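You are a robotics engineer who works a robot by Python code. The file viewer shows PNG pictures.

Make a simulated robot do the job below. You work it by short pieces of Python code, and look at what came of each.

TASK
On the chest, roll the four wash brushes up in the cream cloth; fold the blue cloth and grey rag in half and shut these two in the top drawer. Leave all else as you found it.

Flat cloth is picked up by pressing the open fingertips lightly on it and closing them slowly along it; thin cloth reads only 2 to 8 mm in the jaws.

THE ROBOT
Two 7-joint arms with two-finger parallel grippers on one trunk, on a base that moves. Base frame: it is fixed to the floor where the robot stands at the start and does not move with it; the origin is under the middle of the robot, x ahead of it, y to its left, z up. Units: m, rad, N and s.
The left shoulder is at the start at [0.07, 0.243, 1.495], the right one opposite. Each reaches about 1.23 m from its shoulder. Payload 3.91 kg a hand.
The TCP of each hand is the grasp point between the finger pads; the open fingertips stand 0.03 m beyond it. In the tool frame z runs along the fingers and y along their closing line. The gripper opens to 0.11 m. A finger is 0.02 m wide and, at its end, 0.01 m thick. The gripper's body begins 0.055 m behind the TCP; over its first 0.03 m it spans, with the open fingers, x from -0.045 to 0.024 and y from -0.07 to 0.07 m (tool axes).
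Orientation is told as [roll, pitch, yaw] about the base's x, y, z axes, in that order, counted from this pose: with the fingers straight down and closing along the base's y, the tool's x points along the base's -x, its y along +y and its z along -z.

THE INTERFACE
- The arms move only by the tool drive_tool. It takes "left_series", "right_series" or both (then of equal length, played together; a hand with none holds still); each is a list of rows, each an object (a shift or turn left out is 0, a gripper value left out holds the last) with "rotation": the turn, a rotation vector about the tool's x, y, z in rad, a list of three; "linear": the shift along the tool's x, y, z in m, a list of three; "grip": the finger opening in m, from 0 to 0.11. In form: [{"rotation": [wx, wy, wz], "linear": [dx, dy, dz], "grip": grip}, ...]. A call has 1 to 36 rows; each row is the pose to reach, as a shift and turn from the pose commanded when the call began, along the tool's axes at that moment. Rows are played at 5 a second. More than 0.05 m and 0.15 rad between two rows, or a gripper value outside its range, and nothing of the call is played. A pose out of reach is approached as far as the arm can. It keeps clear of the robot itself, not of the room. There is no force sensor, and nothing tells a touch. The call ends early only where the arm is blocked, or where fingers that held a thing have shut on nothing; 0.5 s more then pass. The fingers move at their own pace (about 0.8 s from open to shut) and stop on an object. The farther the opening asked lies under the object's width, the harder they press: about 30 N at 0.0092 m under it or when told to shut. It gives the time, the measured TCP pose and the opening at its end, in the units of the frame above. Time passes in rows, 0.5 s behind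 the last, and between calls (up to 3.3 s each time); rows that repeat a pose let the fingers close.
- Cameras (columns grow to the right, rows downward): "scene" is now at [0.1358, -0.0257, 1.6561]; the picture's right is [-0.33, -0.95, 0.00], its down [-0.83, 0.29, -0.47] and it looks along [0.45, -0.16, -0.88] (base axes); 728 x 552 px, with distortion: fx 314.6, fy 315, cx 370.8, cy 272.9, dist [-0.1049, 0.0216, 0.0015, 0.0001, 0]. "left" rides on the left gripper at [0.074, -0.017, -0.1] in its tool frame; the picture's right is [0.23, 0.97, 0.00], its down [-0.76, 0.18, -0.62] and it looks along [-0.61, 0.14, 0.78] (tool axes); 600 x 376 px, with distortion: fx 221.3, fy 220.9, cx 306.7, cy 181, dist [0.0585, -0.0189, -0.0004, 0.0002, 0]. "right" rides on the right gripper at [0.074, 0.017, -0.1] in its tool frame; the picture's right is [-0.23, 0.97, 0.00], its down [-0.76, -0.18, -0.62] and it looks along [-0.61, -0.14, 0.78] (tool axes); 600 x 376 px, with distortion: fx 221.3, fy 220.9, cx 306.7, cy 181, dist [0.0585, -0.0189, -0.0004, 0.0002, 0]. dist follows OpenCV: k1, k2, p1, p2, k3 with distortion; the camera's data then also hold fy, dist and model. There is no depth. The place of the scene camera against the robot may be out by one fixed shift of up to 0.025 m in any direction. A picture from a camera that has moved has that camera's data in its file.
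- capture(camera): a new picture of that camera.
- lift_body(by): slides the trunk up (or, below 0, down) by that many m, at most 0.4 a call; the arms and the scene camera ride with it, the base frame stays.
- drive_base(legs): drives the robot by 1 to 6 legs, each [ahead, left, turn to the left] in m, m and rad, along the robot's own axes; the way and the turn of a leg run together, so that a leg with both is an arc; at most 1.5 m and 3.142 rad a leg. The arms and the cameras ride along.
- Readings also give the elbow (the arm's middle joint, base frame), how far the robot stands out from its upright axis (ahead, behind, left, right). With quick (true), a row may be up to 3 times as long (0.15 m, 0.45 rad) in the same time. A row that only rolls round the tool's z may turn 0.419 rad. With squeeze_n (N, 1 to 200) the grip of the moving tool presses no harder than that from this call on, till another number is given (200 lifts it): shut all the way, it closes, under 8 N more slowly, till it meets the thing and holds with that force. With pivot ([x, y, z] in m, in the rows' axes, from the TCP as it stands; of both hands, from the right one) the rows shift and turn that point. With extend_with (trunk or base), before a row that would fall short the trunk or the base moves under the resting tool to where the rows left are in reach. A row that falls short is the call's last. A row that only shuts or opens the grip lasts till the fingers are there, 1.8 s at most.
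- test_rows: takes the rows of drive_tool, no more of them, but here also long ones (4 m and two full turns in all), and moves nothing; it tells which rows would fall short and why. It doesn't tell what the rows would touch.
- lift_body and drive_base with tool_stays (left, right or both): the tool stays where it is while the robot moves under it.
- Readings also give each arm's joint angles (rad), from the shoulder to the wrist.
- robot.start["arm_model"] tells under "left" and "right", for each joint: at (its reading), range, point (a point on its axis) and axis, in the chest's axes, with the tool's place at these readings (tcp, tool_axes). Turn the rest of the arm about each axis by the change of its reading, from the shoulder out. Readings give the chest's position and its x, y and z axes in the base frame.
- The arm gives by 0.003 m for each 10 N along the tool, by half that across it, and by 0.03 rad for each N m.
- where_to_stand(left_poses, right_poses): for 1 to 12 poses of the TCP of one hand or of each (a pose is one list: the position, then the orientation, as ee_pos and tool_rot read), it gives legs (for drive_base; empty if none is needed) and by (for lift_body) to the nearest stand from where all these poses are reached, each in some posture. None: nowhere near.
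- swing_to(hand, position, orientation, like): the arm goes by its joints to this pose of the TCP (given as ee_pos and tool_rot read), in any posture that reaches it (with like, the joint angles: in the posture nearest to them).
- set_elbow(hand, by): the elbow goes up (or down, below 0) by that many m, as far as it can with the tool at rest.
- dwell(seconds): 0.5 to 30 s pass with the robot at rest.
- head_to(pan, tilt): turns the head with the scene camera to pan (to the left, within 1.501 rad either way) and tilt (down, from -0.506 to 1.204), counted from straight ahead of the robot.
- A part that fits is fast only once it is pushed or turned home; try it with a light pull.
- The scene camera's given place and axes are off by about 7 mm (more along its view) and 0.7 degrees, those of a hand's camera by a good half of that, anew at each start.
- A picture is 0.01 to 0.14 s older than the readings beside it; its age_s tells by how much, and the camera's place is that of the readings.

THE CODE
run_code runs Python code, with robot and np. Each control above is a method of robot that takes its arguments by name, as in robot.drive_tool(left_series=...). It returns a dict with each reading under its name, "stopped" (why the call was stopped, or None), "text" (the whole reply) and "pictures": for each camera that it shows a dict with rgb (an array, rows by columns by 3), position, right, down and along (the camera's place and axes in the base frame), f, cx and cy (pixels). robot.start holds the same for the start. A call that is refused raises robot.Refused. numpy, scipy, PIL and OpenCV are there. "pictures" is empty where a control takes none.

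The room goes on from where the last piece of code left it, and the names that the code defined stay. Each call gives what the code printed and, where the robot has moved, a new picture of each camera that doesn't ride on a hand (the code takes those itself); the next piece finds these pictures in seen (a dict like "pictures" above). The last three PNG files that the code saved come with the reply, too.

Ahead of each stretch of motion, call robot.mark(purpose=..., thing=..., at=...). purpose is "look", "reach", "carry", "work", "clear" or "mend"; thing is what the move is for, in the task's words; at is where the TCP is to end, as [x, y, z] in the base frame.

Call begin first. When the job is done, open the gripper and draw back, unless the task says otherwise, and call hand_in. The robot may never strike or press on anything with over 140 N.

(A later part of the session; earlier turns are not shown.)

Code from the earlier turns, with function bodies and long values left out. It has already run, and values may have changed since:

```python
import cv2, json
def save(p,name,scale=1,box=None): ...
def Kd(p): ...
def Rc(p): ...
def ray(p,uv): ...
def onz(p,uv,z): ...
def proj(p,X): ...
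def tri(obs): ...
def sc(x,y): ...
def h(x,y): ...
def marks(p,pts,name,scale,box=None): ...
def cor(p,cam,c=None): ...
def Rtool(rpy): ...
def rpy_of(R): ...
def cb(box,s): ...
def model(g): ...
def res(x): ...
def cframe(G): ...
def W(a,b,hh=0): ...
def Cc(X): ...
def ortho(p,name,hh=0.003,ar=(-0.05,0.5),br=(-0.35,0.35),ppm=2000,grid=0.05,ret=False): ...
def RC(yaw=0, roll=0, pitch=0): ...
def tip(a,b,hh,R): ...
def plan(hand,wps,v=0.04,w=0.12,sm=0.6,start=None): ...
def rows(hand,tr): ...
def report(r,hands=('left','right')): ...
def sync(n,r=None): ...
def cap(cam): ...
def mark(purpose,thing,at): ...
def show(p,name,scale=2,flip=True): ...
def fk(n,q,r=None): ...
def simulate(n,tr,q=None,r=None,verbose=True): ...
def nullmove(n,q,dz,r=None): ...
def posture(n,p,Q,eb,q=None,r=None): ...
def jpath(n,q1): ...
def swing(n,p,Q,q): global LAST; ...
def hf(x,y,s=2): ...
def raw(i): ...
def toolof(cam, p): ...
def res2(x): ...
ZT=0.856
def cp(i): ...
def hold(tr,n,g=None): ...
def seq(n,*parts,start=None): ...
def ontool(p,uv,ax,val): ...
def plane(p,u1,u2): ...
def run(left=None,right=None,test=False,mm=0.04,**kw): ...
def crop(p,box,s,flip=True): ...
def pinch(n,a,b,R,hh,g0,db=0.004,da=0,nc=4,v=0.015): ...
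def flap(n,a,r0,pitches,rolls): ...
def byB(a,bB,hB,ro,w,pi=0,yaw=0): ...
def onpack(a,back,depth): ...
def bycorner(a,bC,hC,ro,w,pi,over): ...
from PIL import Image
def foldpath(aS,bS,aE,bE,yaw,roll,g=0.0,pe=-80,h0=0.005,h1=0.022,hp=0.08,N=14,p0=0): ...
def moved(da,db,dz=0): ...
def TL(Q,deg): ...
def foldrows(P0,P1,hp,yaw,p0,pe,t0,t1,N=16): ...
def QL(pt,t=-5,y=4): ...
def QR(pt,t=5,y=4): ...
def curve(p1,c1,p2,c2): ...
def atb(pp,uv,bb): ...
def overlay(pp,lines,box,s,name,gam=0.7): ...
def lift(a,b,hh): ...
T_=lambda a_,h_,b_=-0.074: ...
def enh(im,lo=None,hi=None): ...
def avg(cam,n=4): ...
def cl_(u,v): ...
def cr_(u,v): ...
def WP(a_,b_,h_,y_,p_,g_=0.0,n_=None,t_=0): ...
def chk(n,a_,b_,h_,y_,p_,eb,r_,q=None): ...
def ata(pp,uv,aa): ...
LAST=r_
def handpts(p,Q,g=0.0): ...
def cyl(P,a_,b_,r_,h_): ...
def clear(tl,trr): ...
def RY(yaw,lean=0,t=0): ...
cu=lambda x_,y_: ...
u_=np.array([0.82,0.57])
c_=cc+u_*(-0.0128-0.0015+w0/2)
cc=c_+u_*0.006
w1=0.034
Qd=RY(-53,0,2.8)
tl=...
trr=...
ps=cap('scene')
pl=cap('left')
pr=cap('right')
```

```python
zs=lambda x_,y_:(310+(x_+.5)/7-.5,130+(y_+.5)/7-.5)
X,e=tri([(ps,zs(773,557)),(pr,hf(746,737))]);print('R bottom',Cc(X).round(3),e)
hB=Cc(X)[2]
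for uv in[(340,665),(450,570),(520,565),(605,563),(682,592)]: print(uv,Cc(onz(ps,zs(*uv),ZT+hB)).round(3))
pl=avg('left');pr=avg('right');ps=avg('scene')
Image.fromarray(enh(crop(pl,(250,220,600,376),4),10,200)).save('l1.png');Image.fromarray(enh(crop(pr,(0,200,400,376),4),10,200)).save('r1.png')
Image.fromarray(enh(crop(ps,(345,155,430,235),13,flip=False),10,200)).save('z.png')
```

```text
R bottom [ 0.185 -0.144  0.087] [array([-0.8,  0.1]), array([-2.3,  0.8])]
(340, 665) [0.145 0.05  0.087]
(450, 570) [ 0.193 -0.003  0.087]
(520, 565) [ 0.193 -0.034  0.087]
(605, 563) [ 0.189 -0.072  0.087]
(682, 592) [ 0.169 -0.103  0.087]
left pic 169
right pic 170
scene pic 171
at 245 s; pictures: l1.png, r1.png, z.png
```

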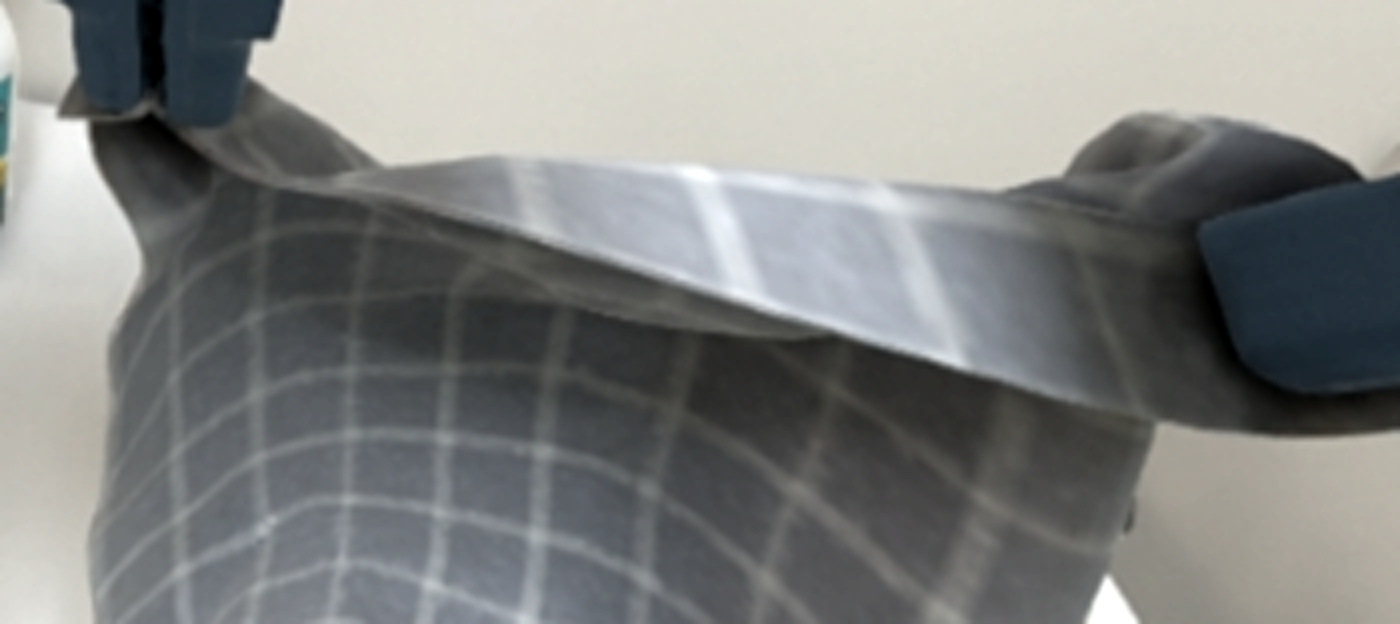

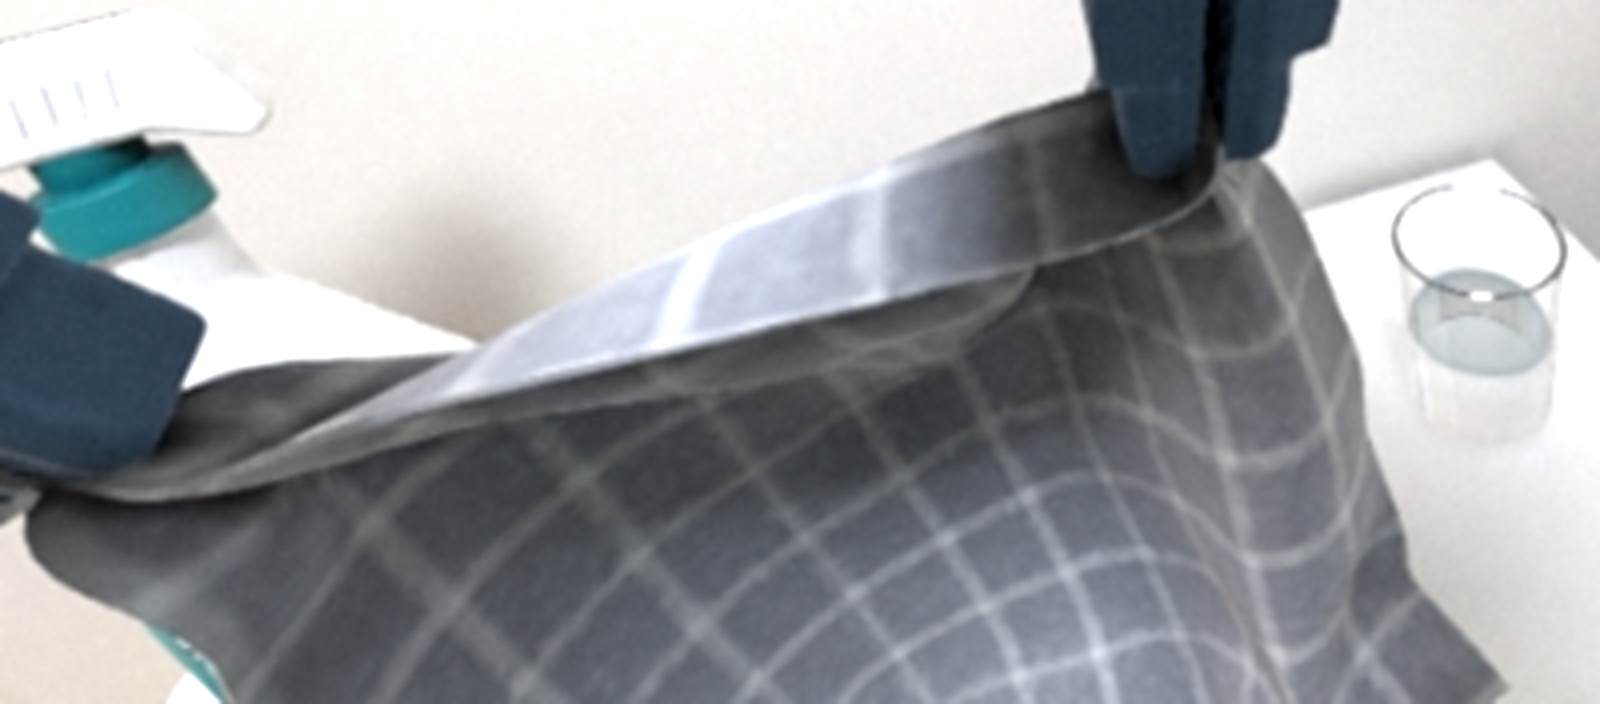

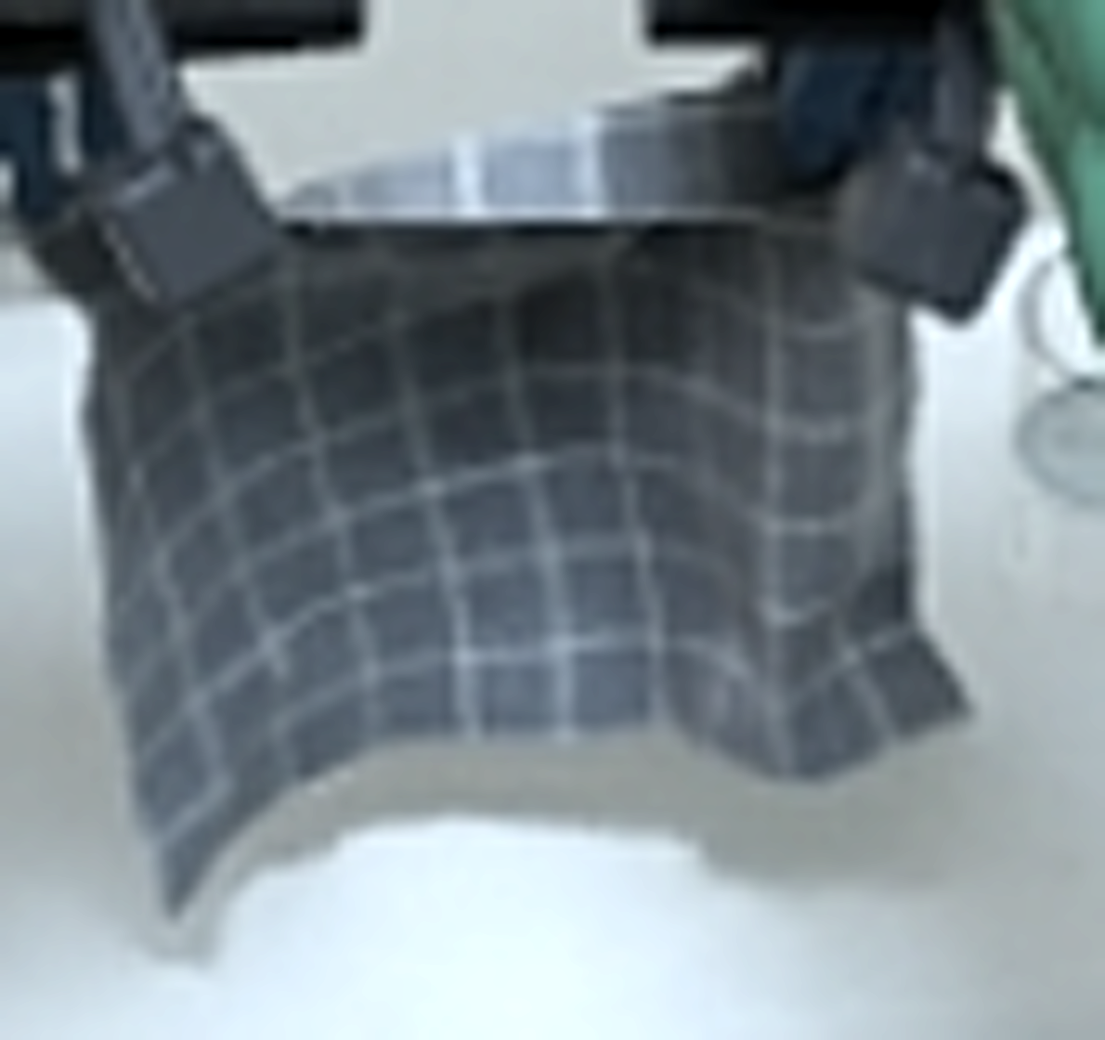

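```python
tl=seq('left',('m',[WP(0.172,0.063,0.215,0,-22,0,2.5,-2),WP(0.198,0.063,0.178,0,-19,0,2,-2),WP(0.318,0.063,0.066,0,-7,0,8,-2)]))
trr=seq('right',('m',[WP(0.172,-0.096,0.215,-2,-25,0,2.5,2),WP(0.198,-0.096,0.178,-2,-21,0,2,2),WP(0.318,-0.096,0.066,-1,-7,0,8,2)]))
clear(tl,trr)
mark('work','grey rag',tl[-1][0])
run(left=tl,right=trr)
ps=avg('scene');pl=cap('left');pr=cap('right');show(pl,'l1.png');show(pr,'r1.png')
ortho(ps,'o1.png',hh=0.006,ar=(0.1,0.42),br=(-0.18,0.14),ppm=3600,grid=0.02)
```

```text
{'glass': np.float64(0.07), 'bottle': np.float64(0.021), 'hands': np.float64(0.043)}
left t 248.7 tip [0.3182 0.063  0.0653] err mm [ 0.1 -0.2 -0.7] rot [ 0.003 -0.002  0.004] w 0.002 q [0.894, -0.072, -0.962, 0.923, 0.613, -1.449, 0.592] elb [-0.15  0.33  0.32]
right t 248.7 tip [ 0.3177 -0.0955  0.0669] err mm [-0.3  0.6  0.8] rot [ 0.001 -0.002 -0.002] w 0.0023 q [0.497, 0.185, -0.077, 1.372, 0.211, -1.717, 0.239] elb [-0.2  -0.2   0.19]
scene pic 172
left pic 173
right pic 174
at 249 s; pictures: scene, l1.png, r1.png, o1.png
```

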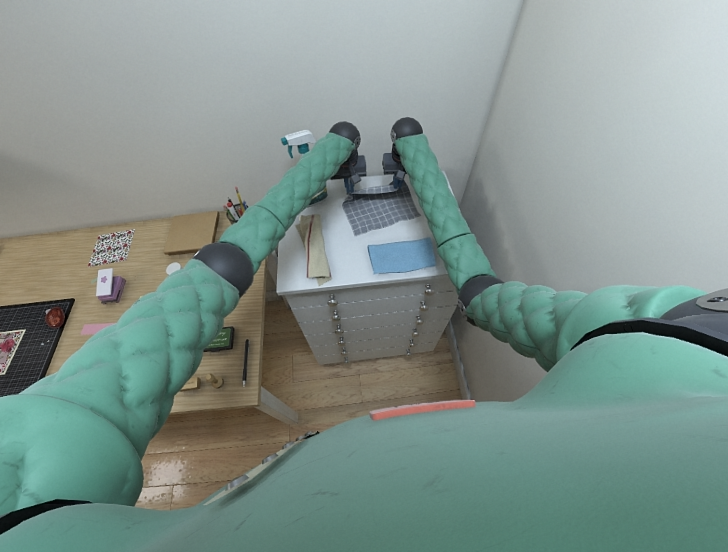

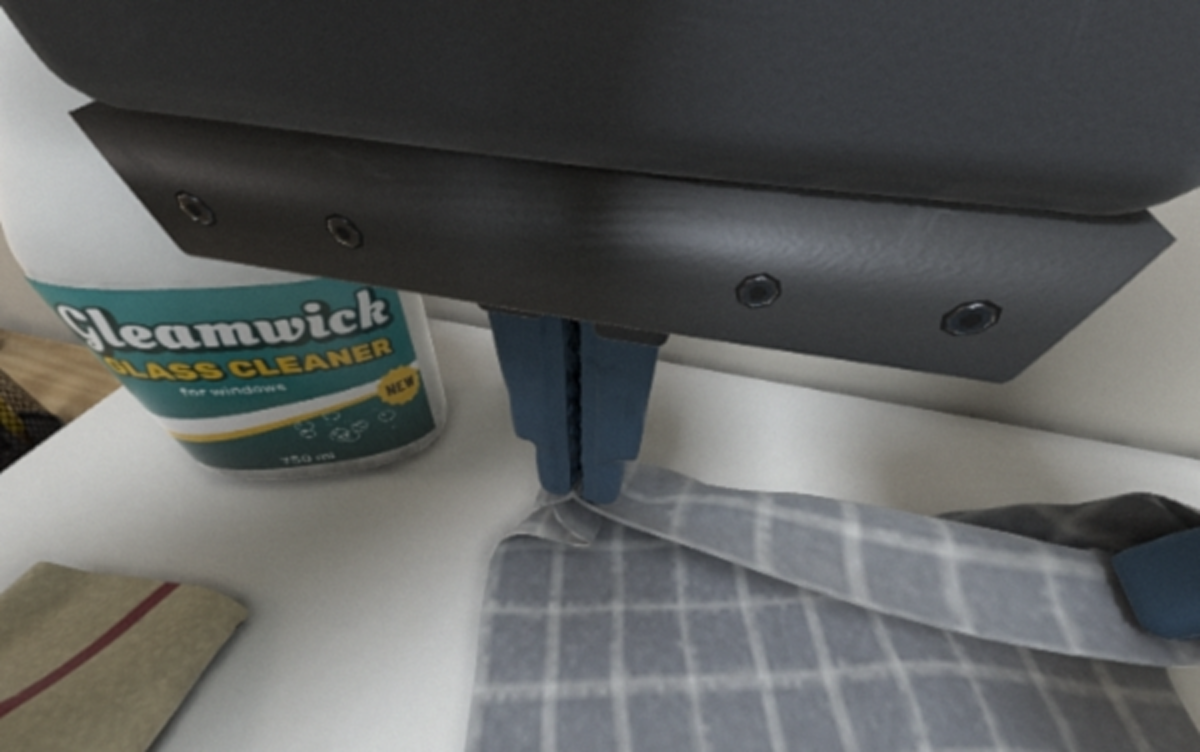

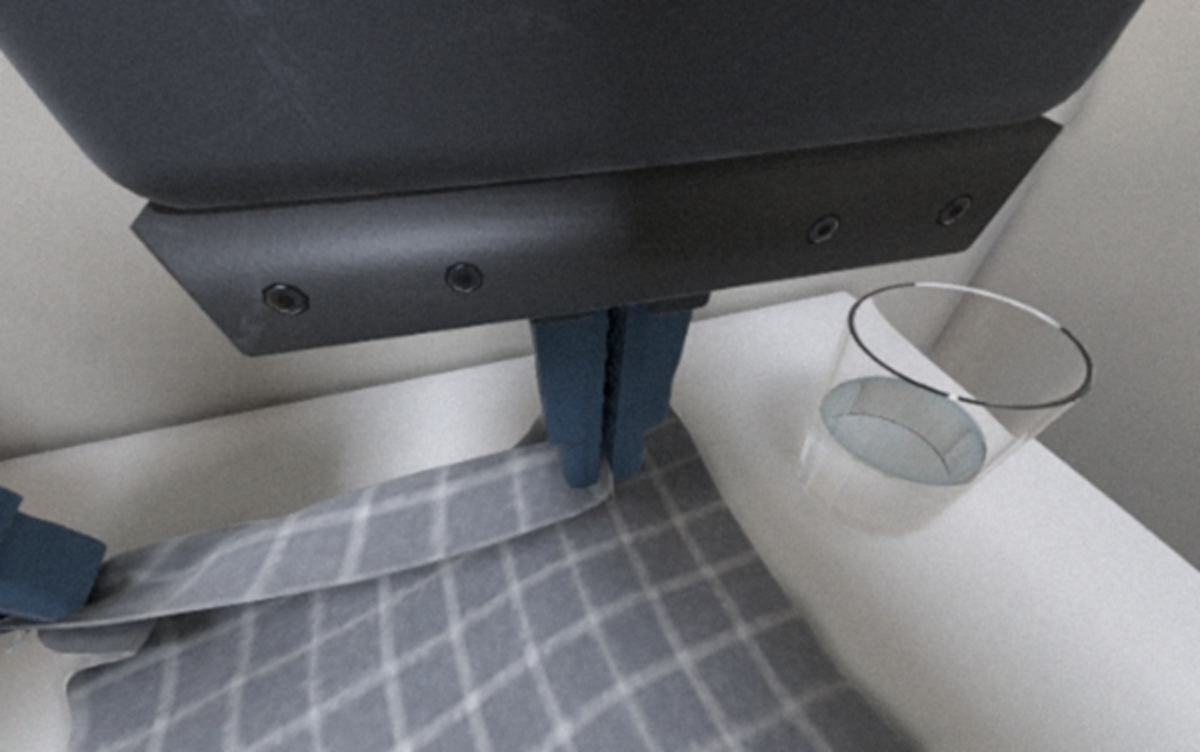

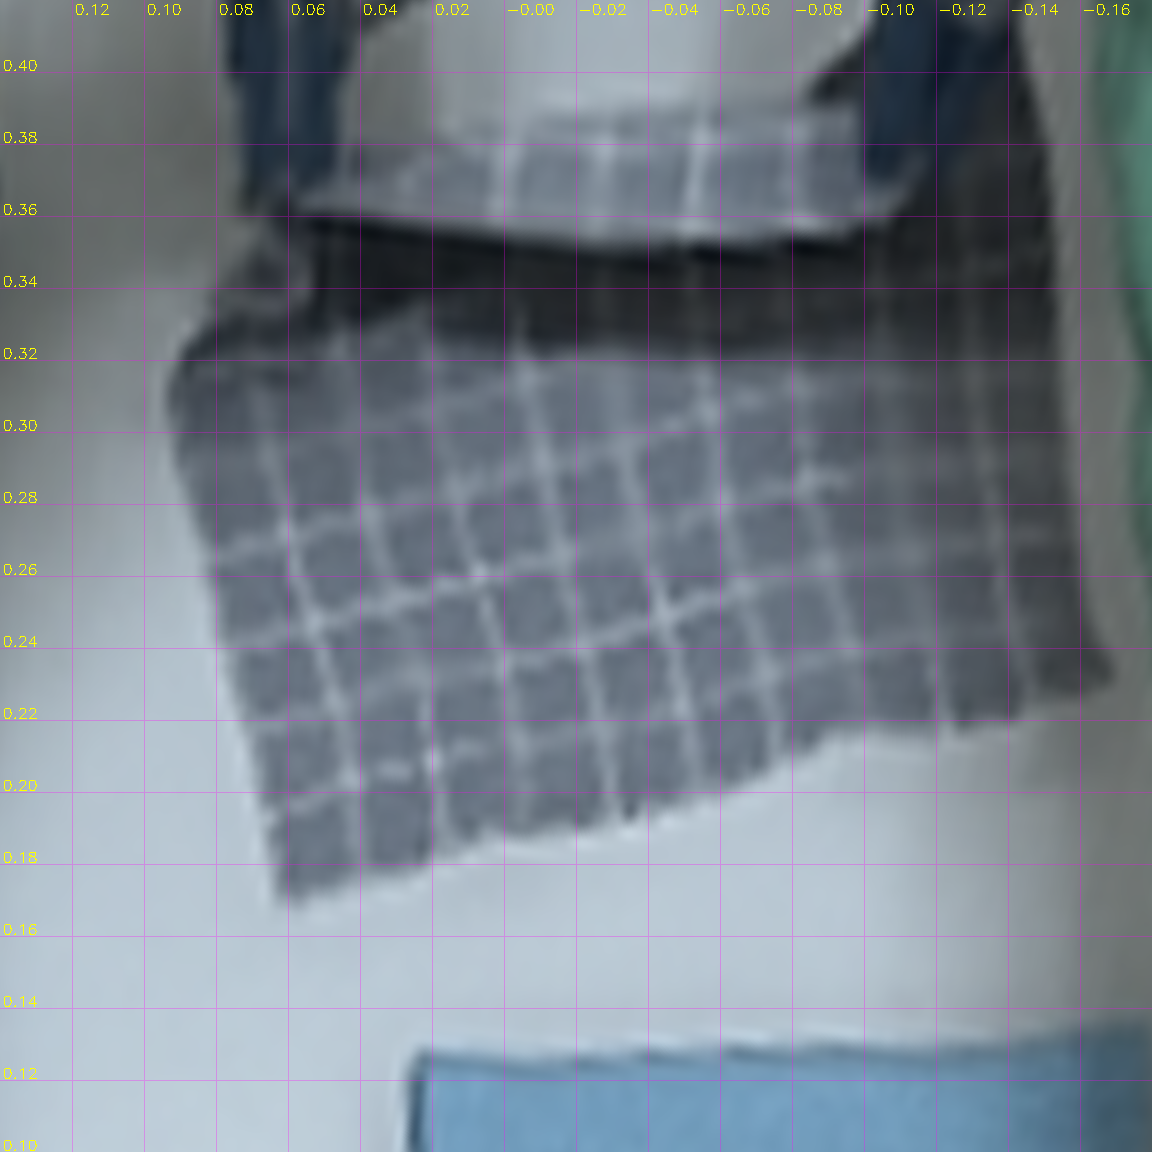

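```python
tl=seq('left',('m',[WP(0.282,0.052,0.08,7,-6,0,3,-2),WP(0.226,0.036,0.054,13,-4,0,4,-2),WP(0.194,0.027,0.022,14,-3,0,3,-2)]))
trr=seq('right',('m',[WP(0.316,-0.102,0.08,6,-6,0,3,2),WP(0.269,-0.116,0.054,12,-4,0,4,2),WP(0.238,-0.124,0.022,13,-3,0,3,2)]))
clear(tl,trr);run(left=tl,right=trr,test=True)
mark('work','grey rag',tl[-1][0])
run(left=tl,right=trr)
ps=avg('scene');pl=cap('left');pr=cap('right');show(pl,'l1.png');show(pr,'r1.png')
ortho(ps,'o1.png',hh=0.006,ar=(0.1,0.42),br=(-0.18,0.14),ppm=3600,grid=0.02)
```

```text
{'glass': np.float64(0.031), 'bottle': np.float64(0.028), 'hands': np.float64(0.043)}
left sim end q [ 0.71 -0.02 -0.97  1.19  0.54 -1.57  0.95] elbow [-0.214  0.343  0.24 ] min b 0.327 min h 0.24 max err 0.0002 margin [1.86 0.33 1.6  0.91 2.25 0.43 2.06]
right sim end q [ 0.37  0.25 -0.11  1.47  0.3  -1.75  0.04] elbow [-0.251 -0.25   0.16 ] min b -0.25 min h 0.16 max err 0.0002 margin [1.52 0.59 2.45 1.05 2.56 0.24 2.8 ]
11 rows: every row is in reach
left t 251.4 tip [0.1957 0.0264 0.0209] err mm [ 1.6 -0.9 -1.1] rot [ 0.     0.002 -0.   ] w 0.002 q [0.705, -0.014, -0.97, 1.206, 0.541, -1.574, 0.953] elb [-0.22  0.35  0.24]
right t 251.4 tip [ 0.2387 -0.1236  0.0217] err mm [ 1.   0.3 -0.3] rot [-0.     0.006 -0.002] w 0.0023 q [0.363, 0.253, -0.108, 1.484, 0.302, -1.765, 0.044] elb [-0.26 -0.25  0.16]
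scene pic 175
left pic 176
right pic 177
at 251 s; pictures: scene, l1.png, r1.png, o1.png
```

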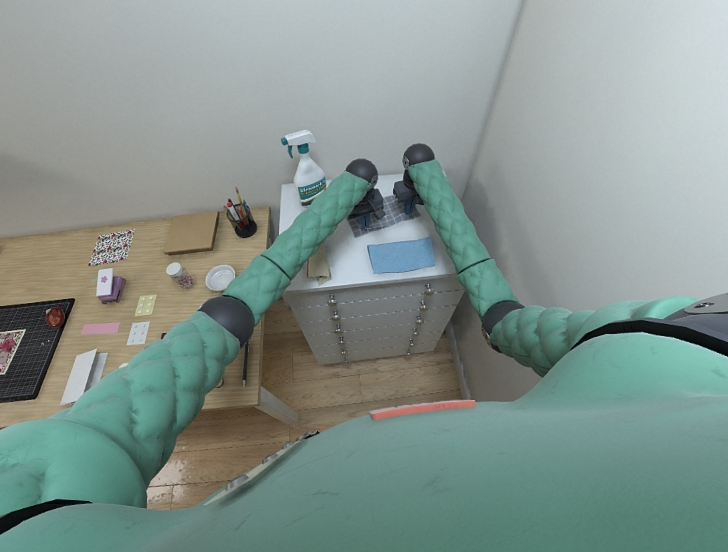

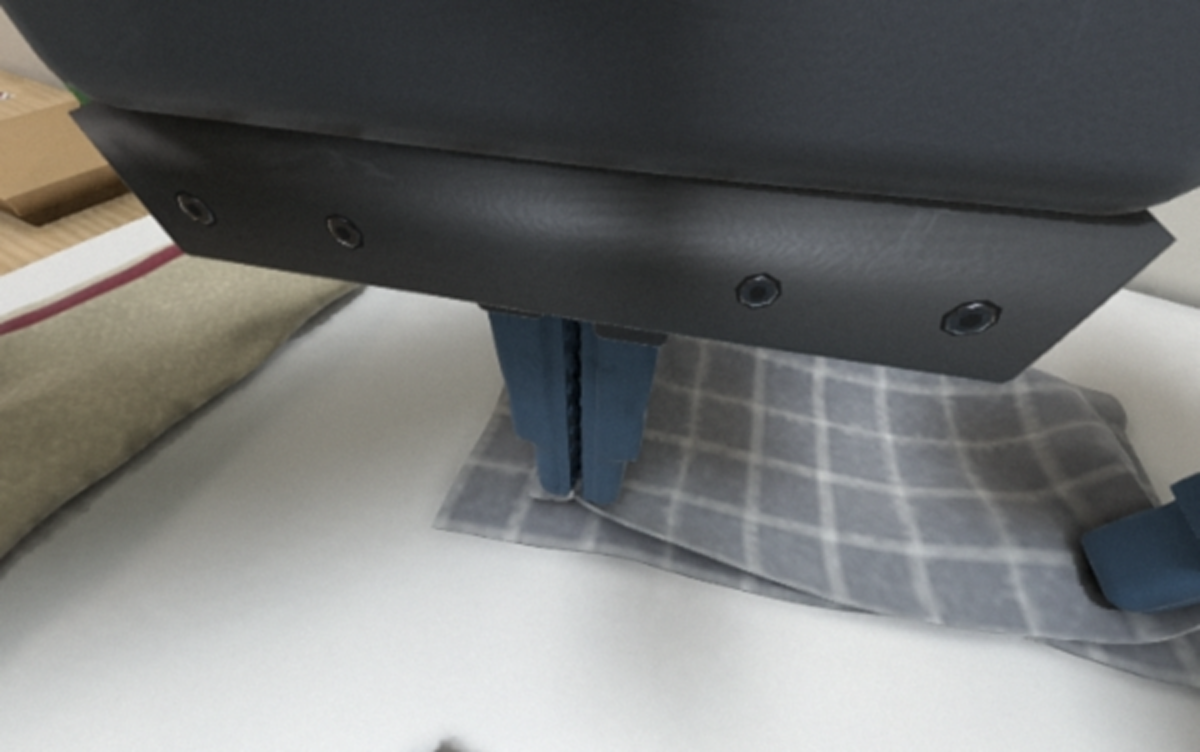

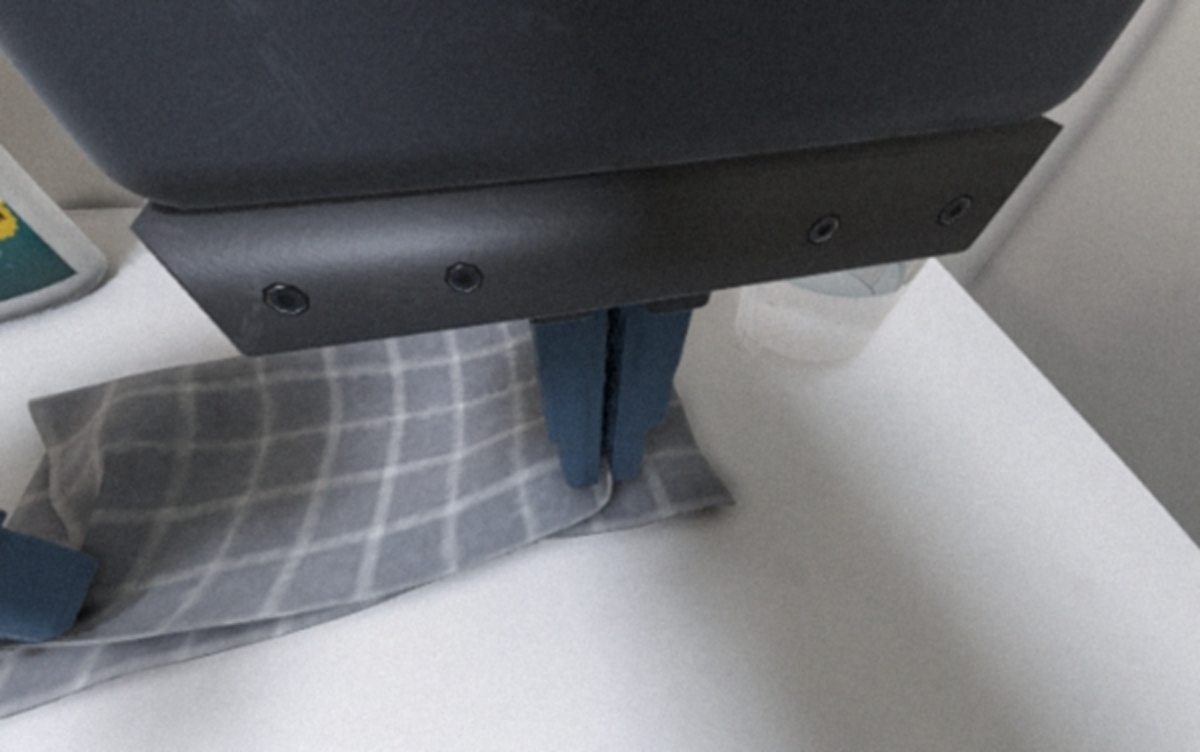

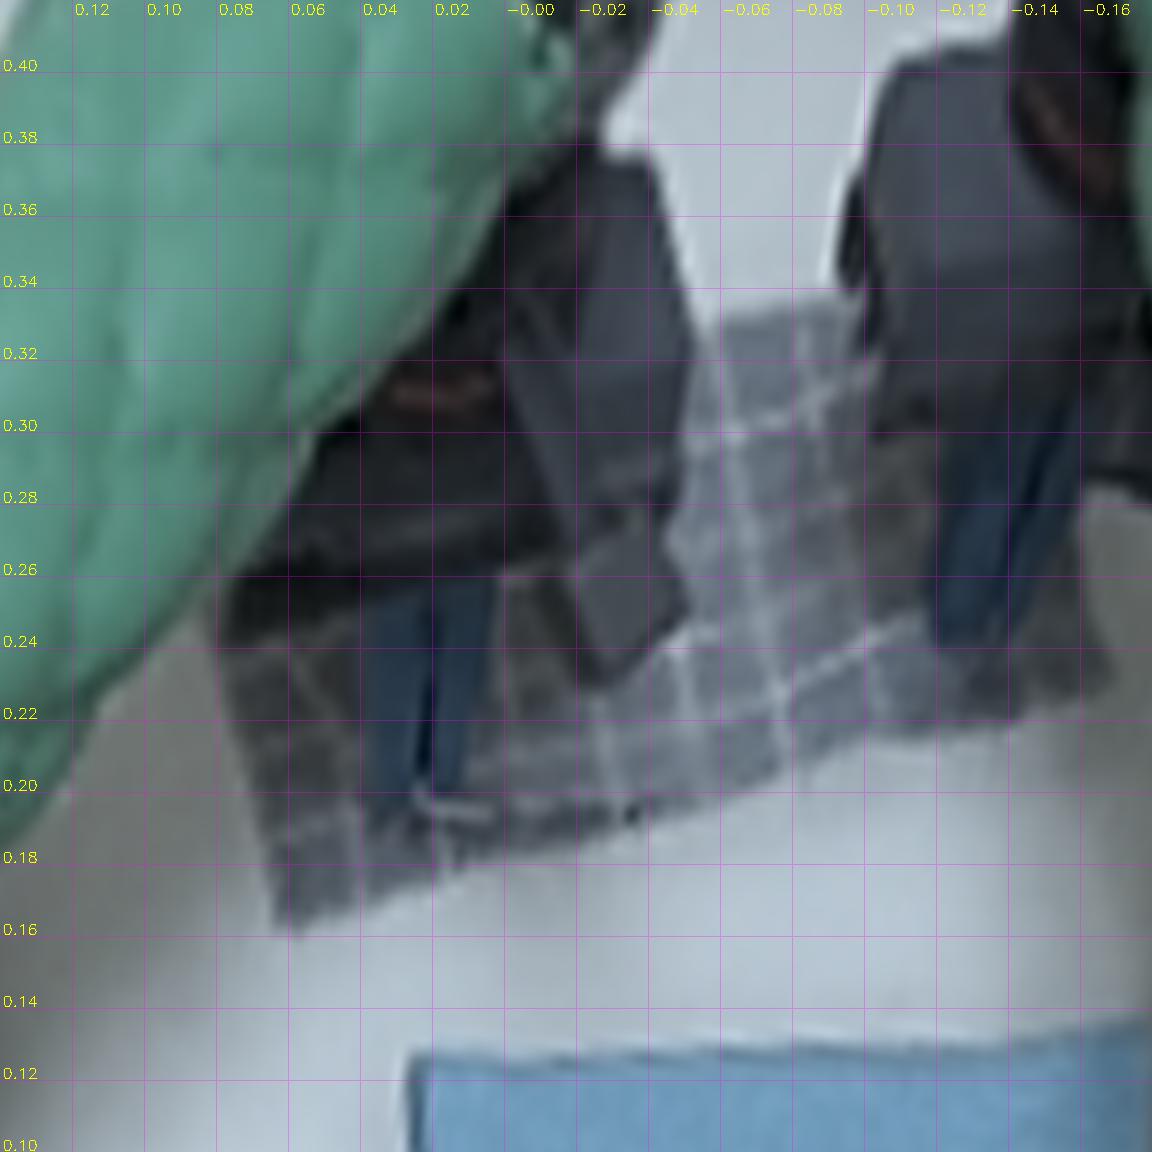

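```python
e_=np.array([0.28,-0.96])
def release(c0,sgn,yaw,t,hh=0.0052,w=0.036,up=0.045):
    Q=RY(yaw,-2,t);c0=np.array(c0)
    tr=[(tip(*c0,0.012,Q),Q,0.0),(tip(*c0,hh+0.002,Q),Q,0.0),(tip(*c0,hh,Q),Q,0.0)]
    n=5;tr+=[(tip(*(c0+sgn*e_*(w/2-0.001)*(i+1)/n),hh,Q),Q,w*(i+1)/n) for i in range(n)]
    c1=c0+sgn*e_*(w/2)
    tr+=[(tip(*c1,hh+0.0005,Q),Q,w),(tip(*c1,0.016,Q),Q,w),(tip(*c1,0.034,Q),Q,w),(tip(*c1,up,Q),Q,w)]
    return tr
tl=release((0.186,0.025),-1,15,-1.5);trr=release((0.2375,-0.124),1,14,1.5)
clear(tl,trr)
mark('clear','grey rag',tl[-1][0])
run(left=tl,right=trr)
ps=avg('scene');pl=cap('left');pr=cap('right');show(pl,'l1.png');show(pr,'r1.png')
ortho(ps,'o1.png',hh=0.006,ar=(0.1,0.42),br=(-0.18,0.14),ppm=3600,grid=0.02)
```

```text
{'glass': np.float64(0.007), 'bottle': np.float64(0.141), 'hands': np.float64(0.042)}
left t 254.3 tip [0.1816 0.0421 0.0445] err mm [ 0.6 -0.2 -0.5] rot [-0.002 -0.002 -0.   ] w 0.036 q [0.703, 0.019, -0.965, 1.288, 0.555, -1.649, 0.99] elb [-0.22  0.36  0.24]
right t 254.3 tip [ 0.2428 -0.141   0.0451] err mm [0.3 0.1 0.1] rot [0.004 0.002 0.002] w 0.0355 q [0.38, 0.279, -0.096, 1.497, 0.333, -1.81, 0.014] elb [-0.25 -0.26  0.17]
scene pic 178
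left pic 179
right pic 180
at 254 s; pictures: scene, l1.png, r1.png, o1.png
```

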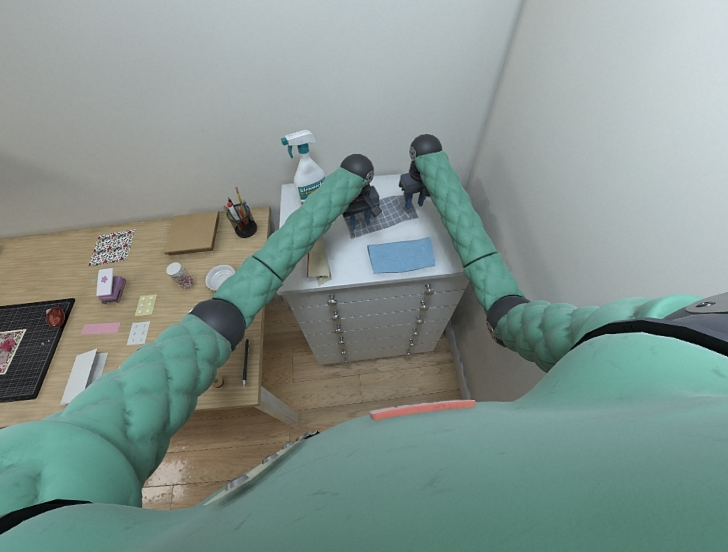

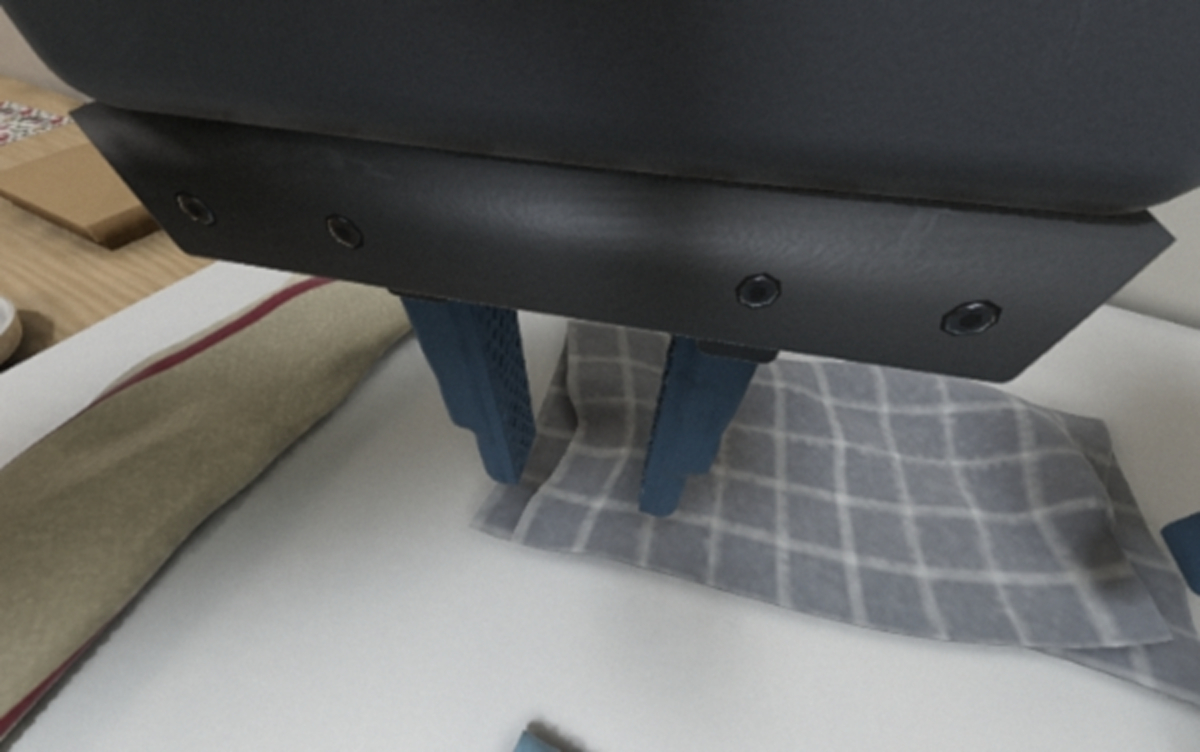

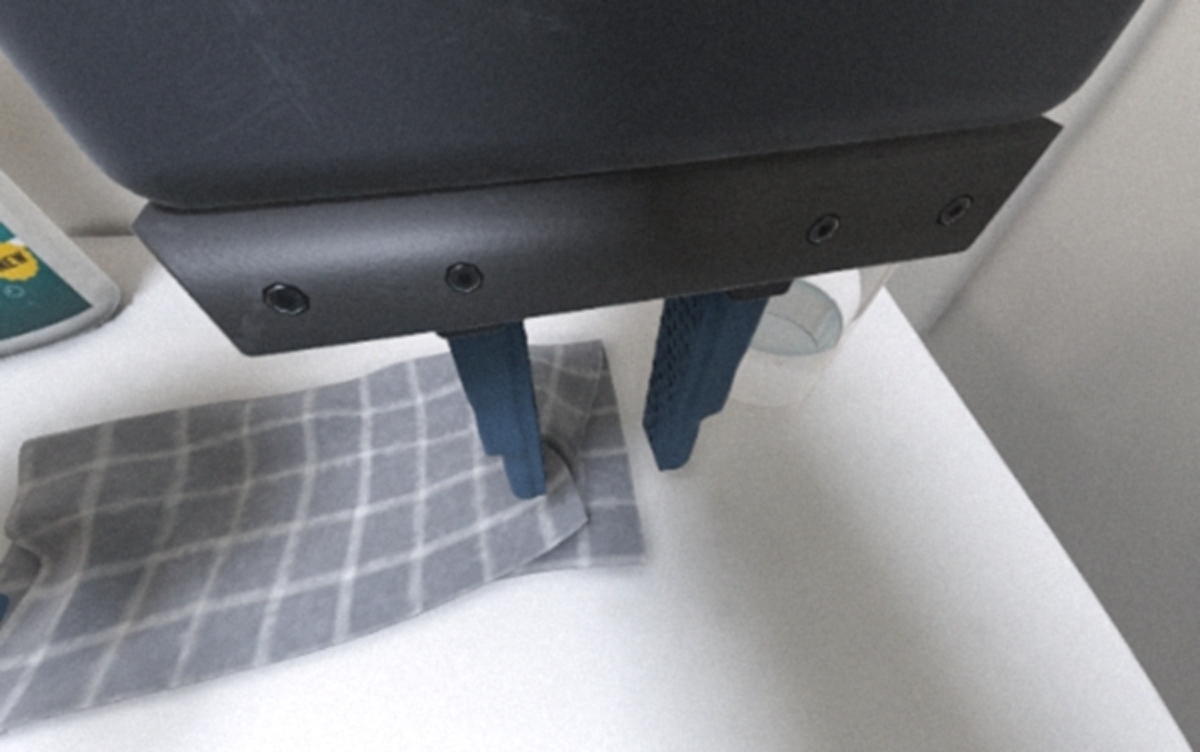

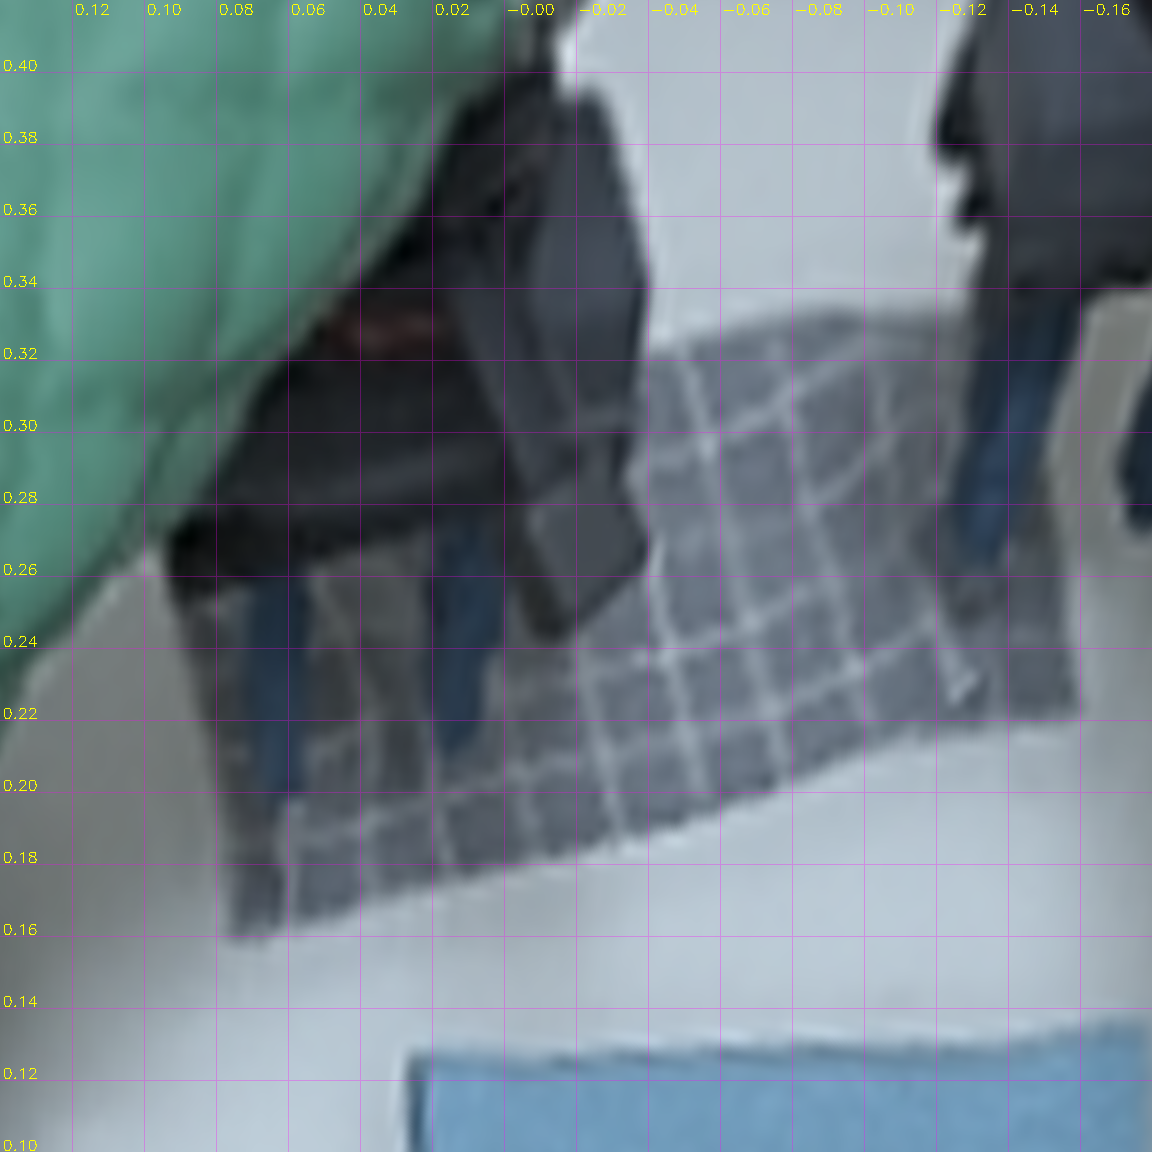

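```python
pl=avg('left');pr=avg('right')
Image.fromarray(np.hstack([enh(crop(pl,(220,150,340,290),7),30,200),enh(crop(pr,(230,155,350,295),7),30,200)])).save('z.png')
Image.fromarray(np.vstack([enh(crop(pl,(480,180,600,350),5),30,200)])).save('z2.png')
Image.fromarray(np.vstack([enh(crop(pr,(0,190,120,370),5),30,200)])).save('z3.png')
print('glass front bottom',Cc(onz(pr,hf(770,410),ZT+0.004)).round(3), 'before',Cc(onz(cp(177),hf(808,367),ZT+0.004)).round(3))
```

```text
left pic 181
right pic 182
glass front bottom [ 0.293 -0.22   0.004] before [ 0.293 -0.215  0.004]
at 254 s; pictures: z.png, z2.png, z3.png
```

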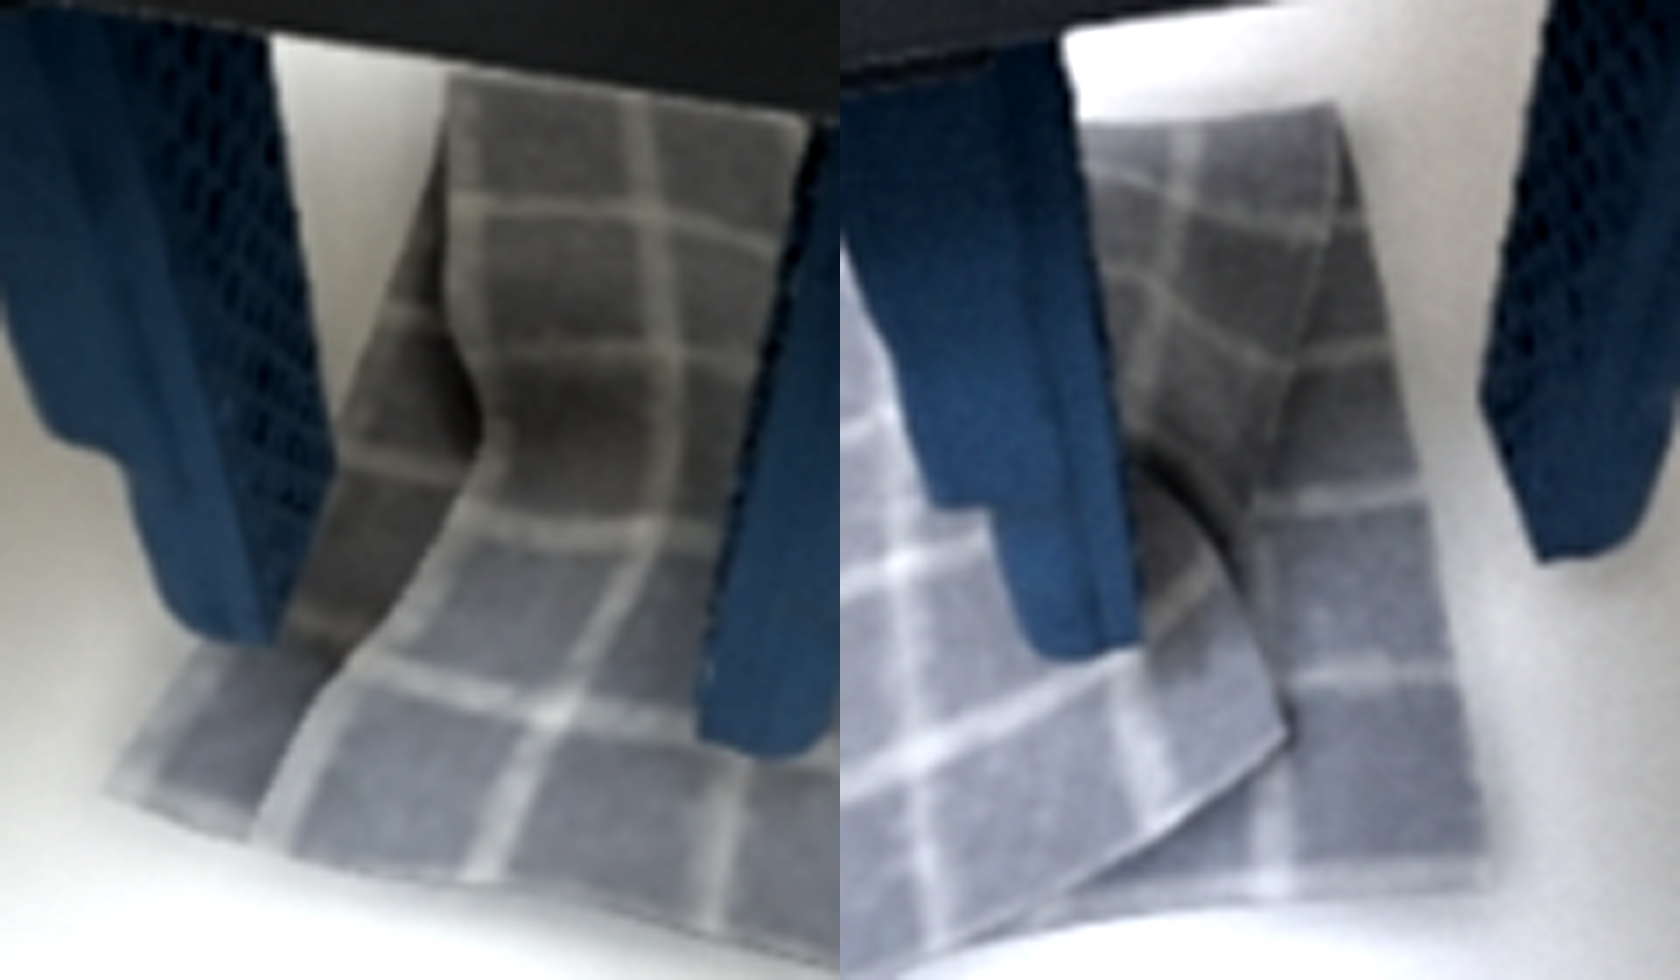

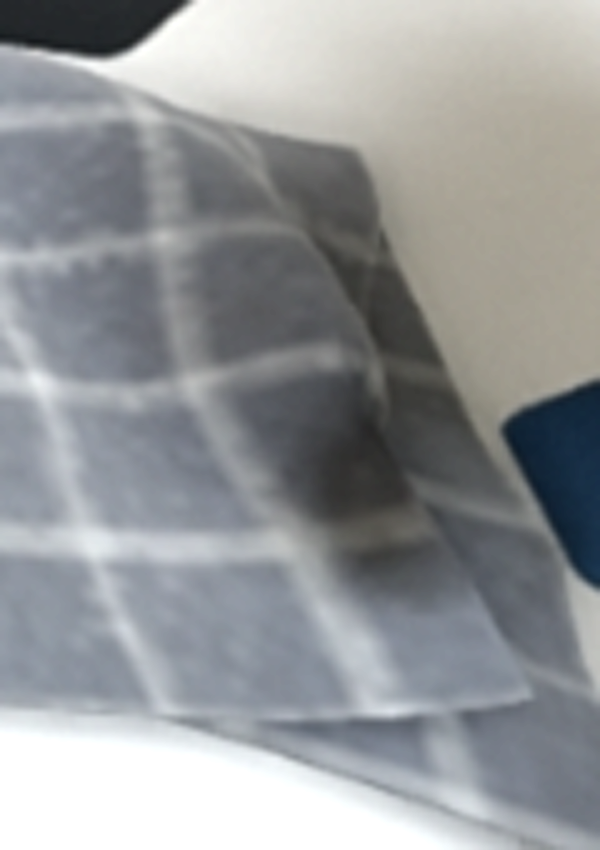

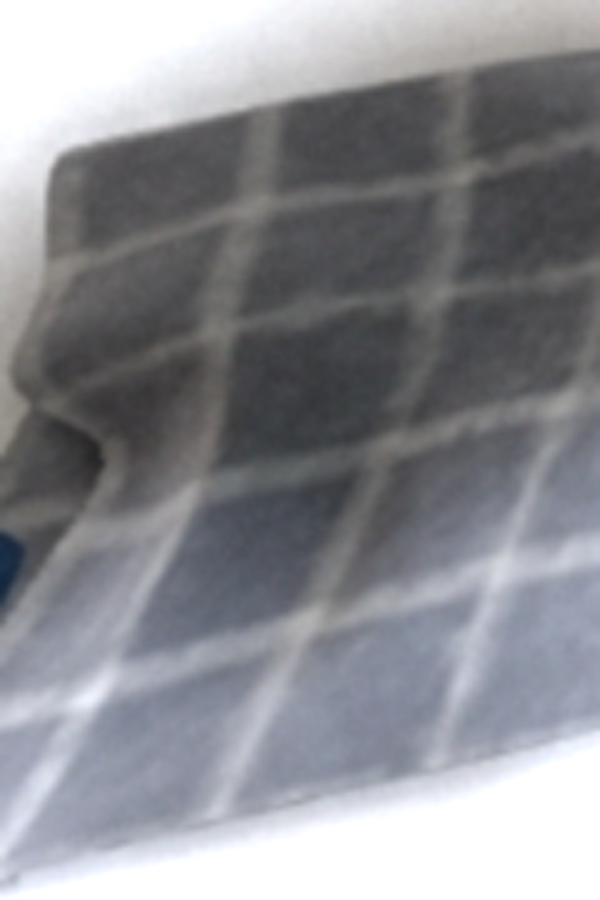

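```python
tl=seq('left',('m',[WP(0.15,0.06,0.075,10,-8,0.045),WP(-0.035,0.14,0.065,2,-35,0.06),WP(-0.05,0.156,-0.042,0,-50,0.06)],dict(v=0.04)))
trr=seq('right',('m',[WP(0.20,-0.142,0.075,8,-6,0.036,2),WP(0.04,-0.148,0.065,2,-10,0.036,7)]))
print(len(tl),len(trr));clear(tl,trr)
Qk=RC(pitch=-50)
run(left=tl+[WP(-0.006,0.156,-0.08,0,-50,0.06),WP(-0.12,0.156,-0.08,0,-50,0.0),WP(-0.24,0.156,-0.08,0,-50,0.0)],right=trr,test=True)
```

```text
11 10
{'glass': np.float64(0.065), 'bottle': np.float64(0.159), 'hands': np.float64(0.09)}
left sim end q [ 0.06  0.62 -1.35  2.   -0.7  -1.16  1.45] elbow [-0.601  0.603  0.18 ] min b 0.395 min h 0.172 max err 0.0 margin [1.21 0.49 1.21 0.48 2.17 0.35 1.56]
right sim end q [-0.02  0.25 -0.02  2.04  0.21 -1.82  0.27] elbow [-0.448 -0.287  0.112] min b -0.287 min h 0.112 max err 0.0 margin [1.13 0.65 2.48 0.48 2.56 0.17 2.73]
14 rows: every row is in reach
at 254 s; pictures: scene
```

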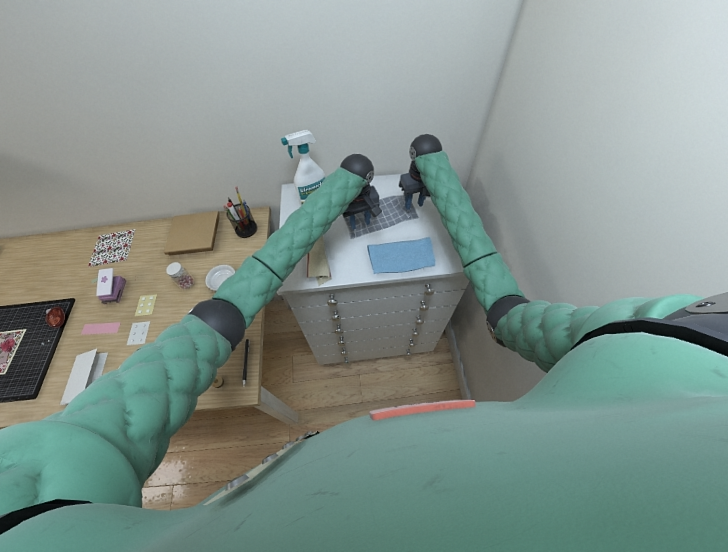

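```python
mark('reach','top drawer',tip(-0.006,0.156,-0.08,Qk))
run(left=tl)
pl=cap('left');show(pl,'l1.png')
ps=cap('scene')
im=(crop(pl,(200,150,400,330),5)).copy()
for q_,col in[((-0.016,0.156,-0.072),(255,0,0)),((0.012,0.156,-0.072),(0,255,0))]:
    u,v=proj(pl,W(*q_))[0];cv2.circle(im,(int((599-u-200+.5)*5),int((375-v-150+.5)*5)),4,col,-1)
Image.fromarray(im).save('z.png')
```

```text
left t 257.0 tip [-0.0498  0.1569 -0.0421] err mm [ 0.4  0.9 -0.1] rot [ 0.003  0.001 -0.003] w 0.0608 q [0.298, 0.522, -1.269, 1.897, -0.4, -1.133, 1.29] elb [-0.48  0.58  0.18]
left pic 183
scene pic 184
at 257 s; pictures: scene, l1.png, z.png
```

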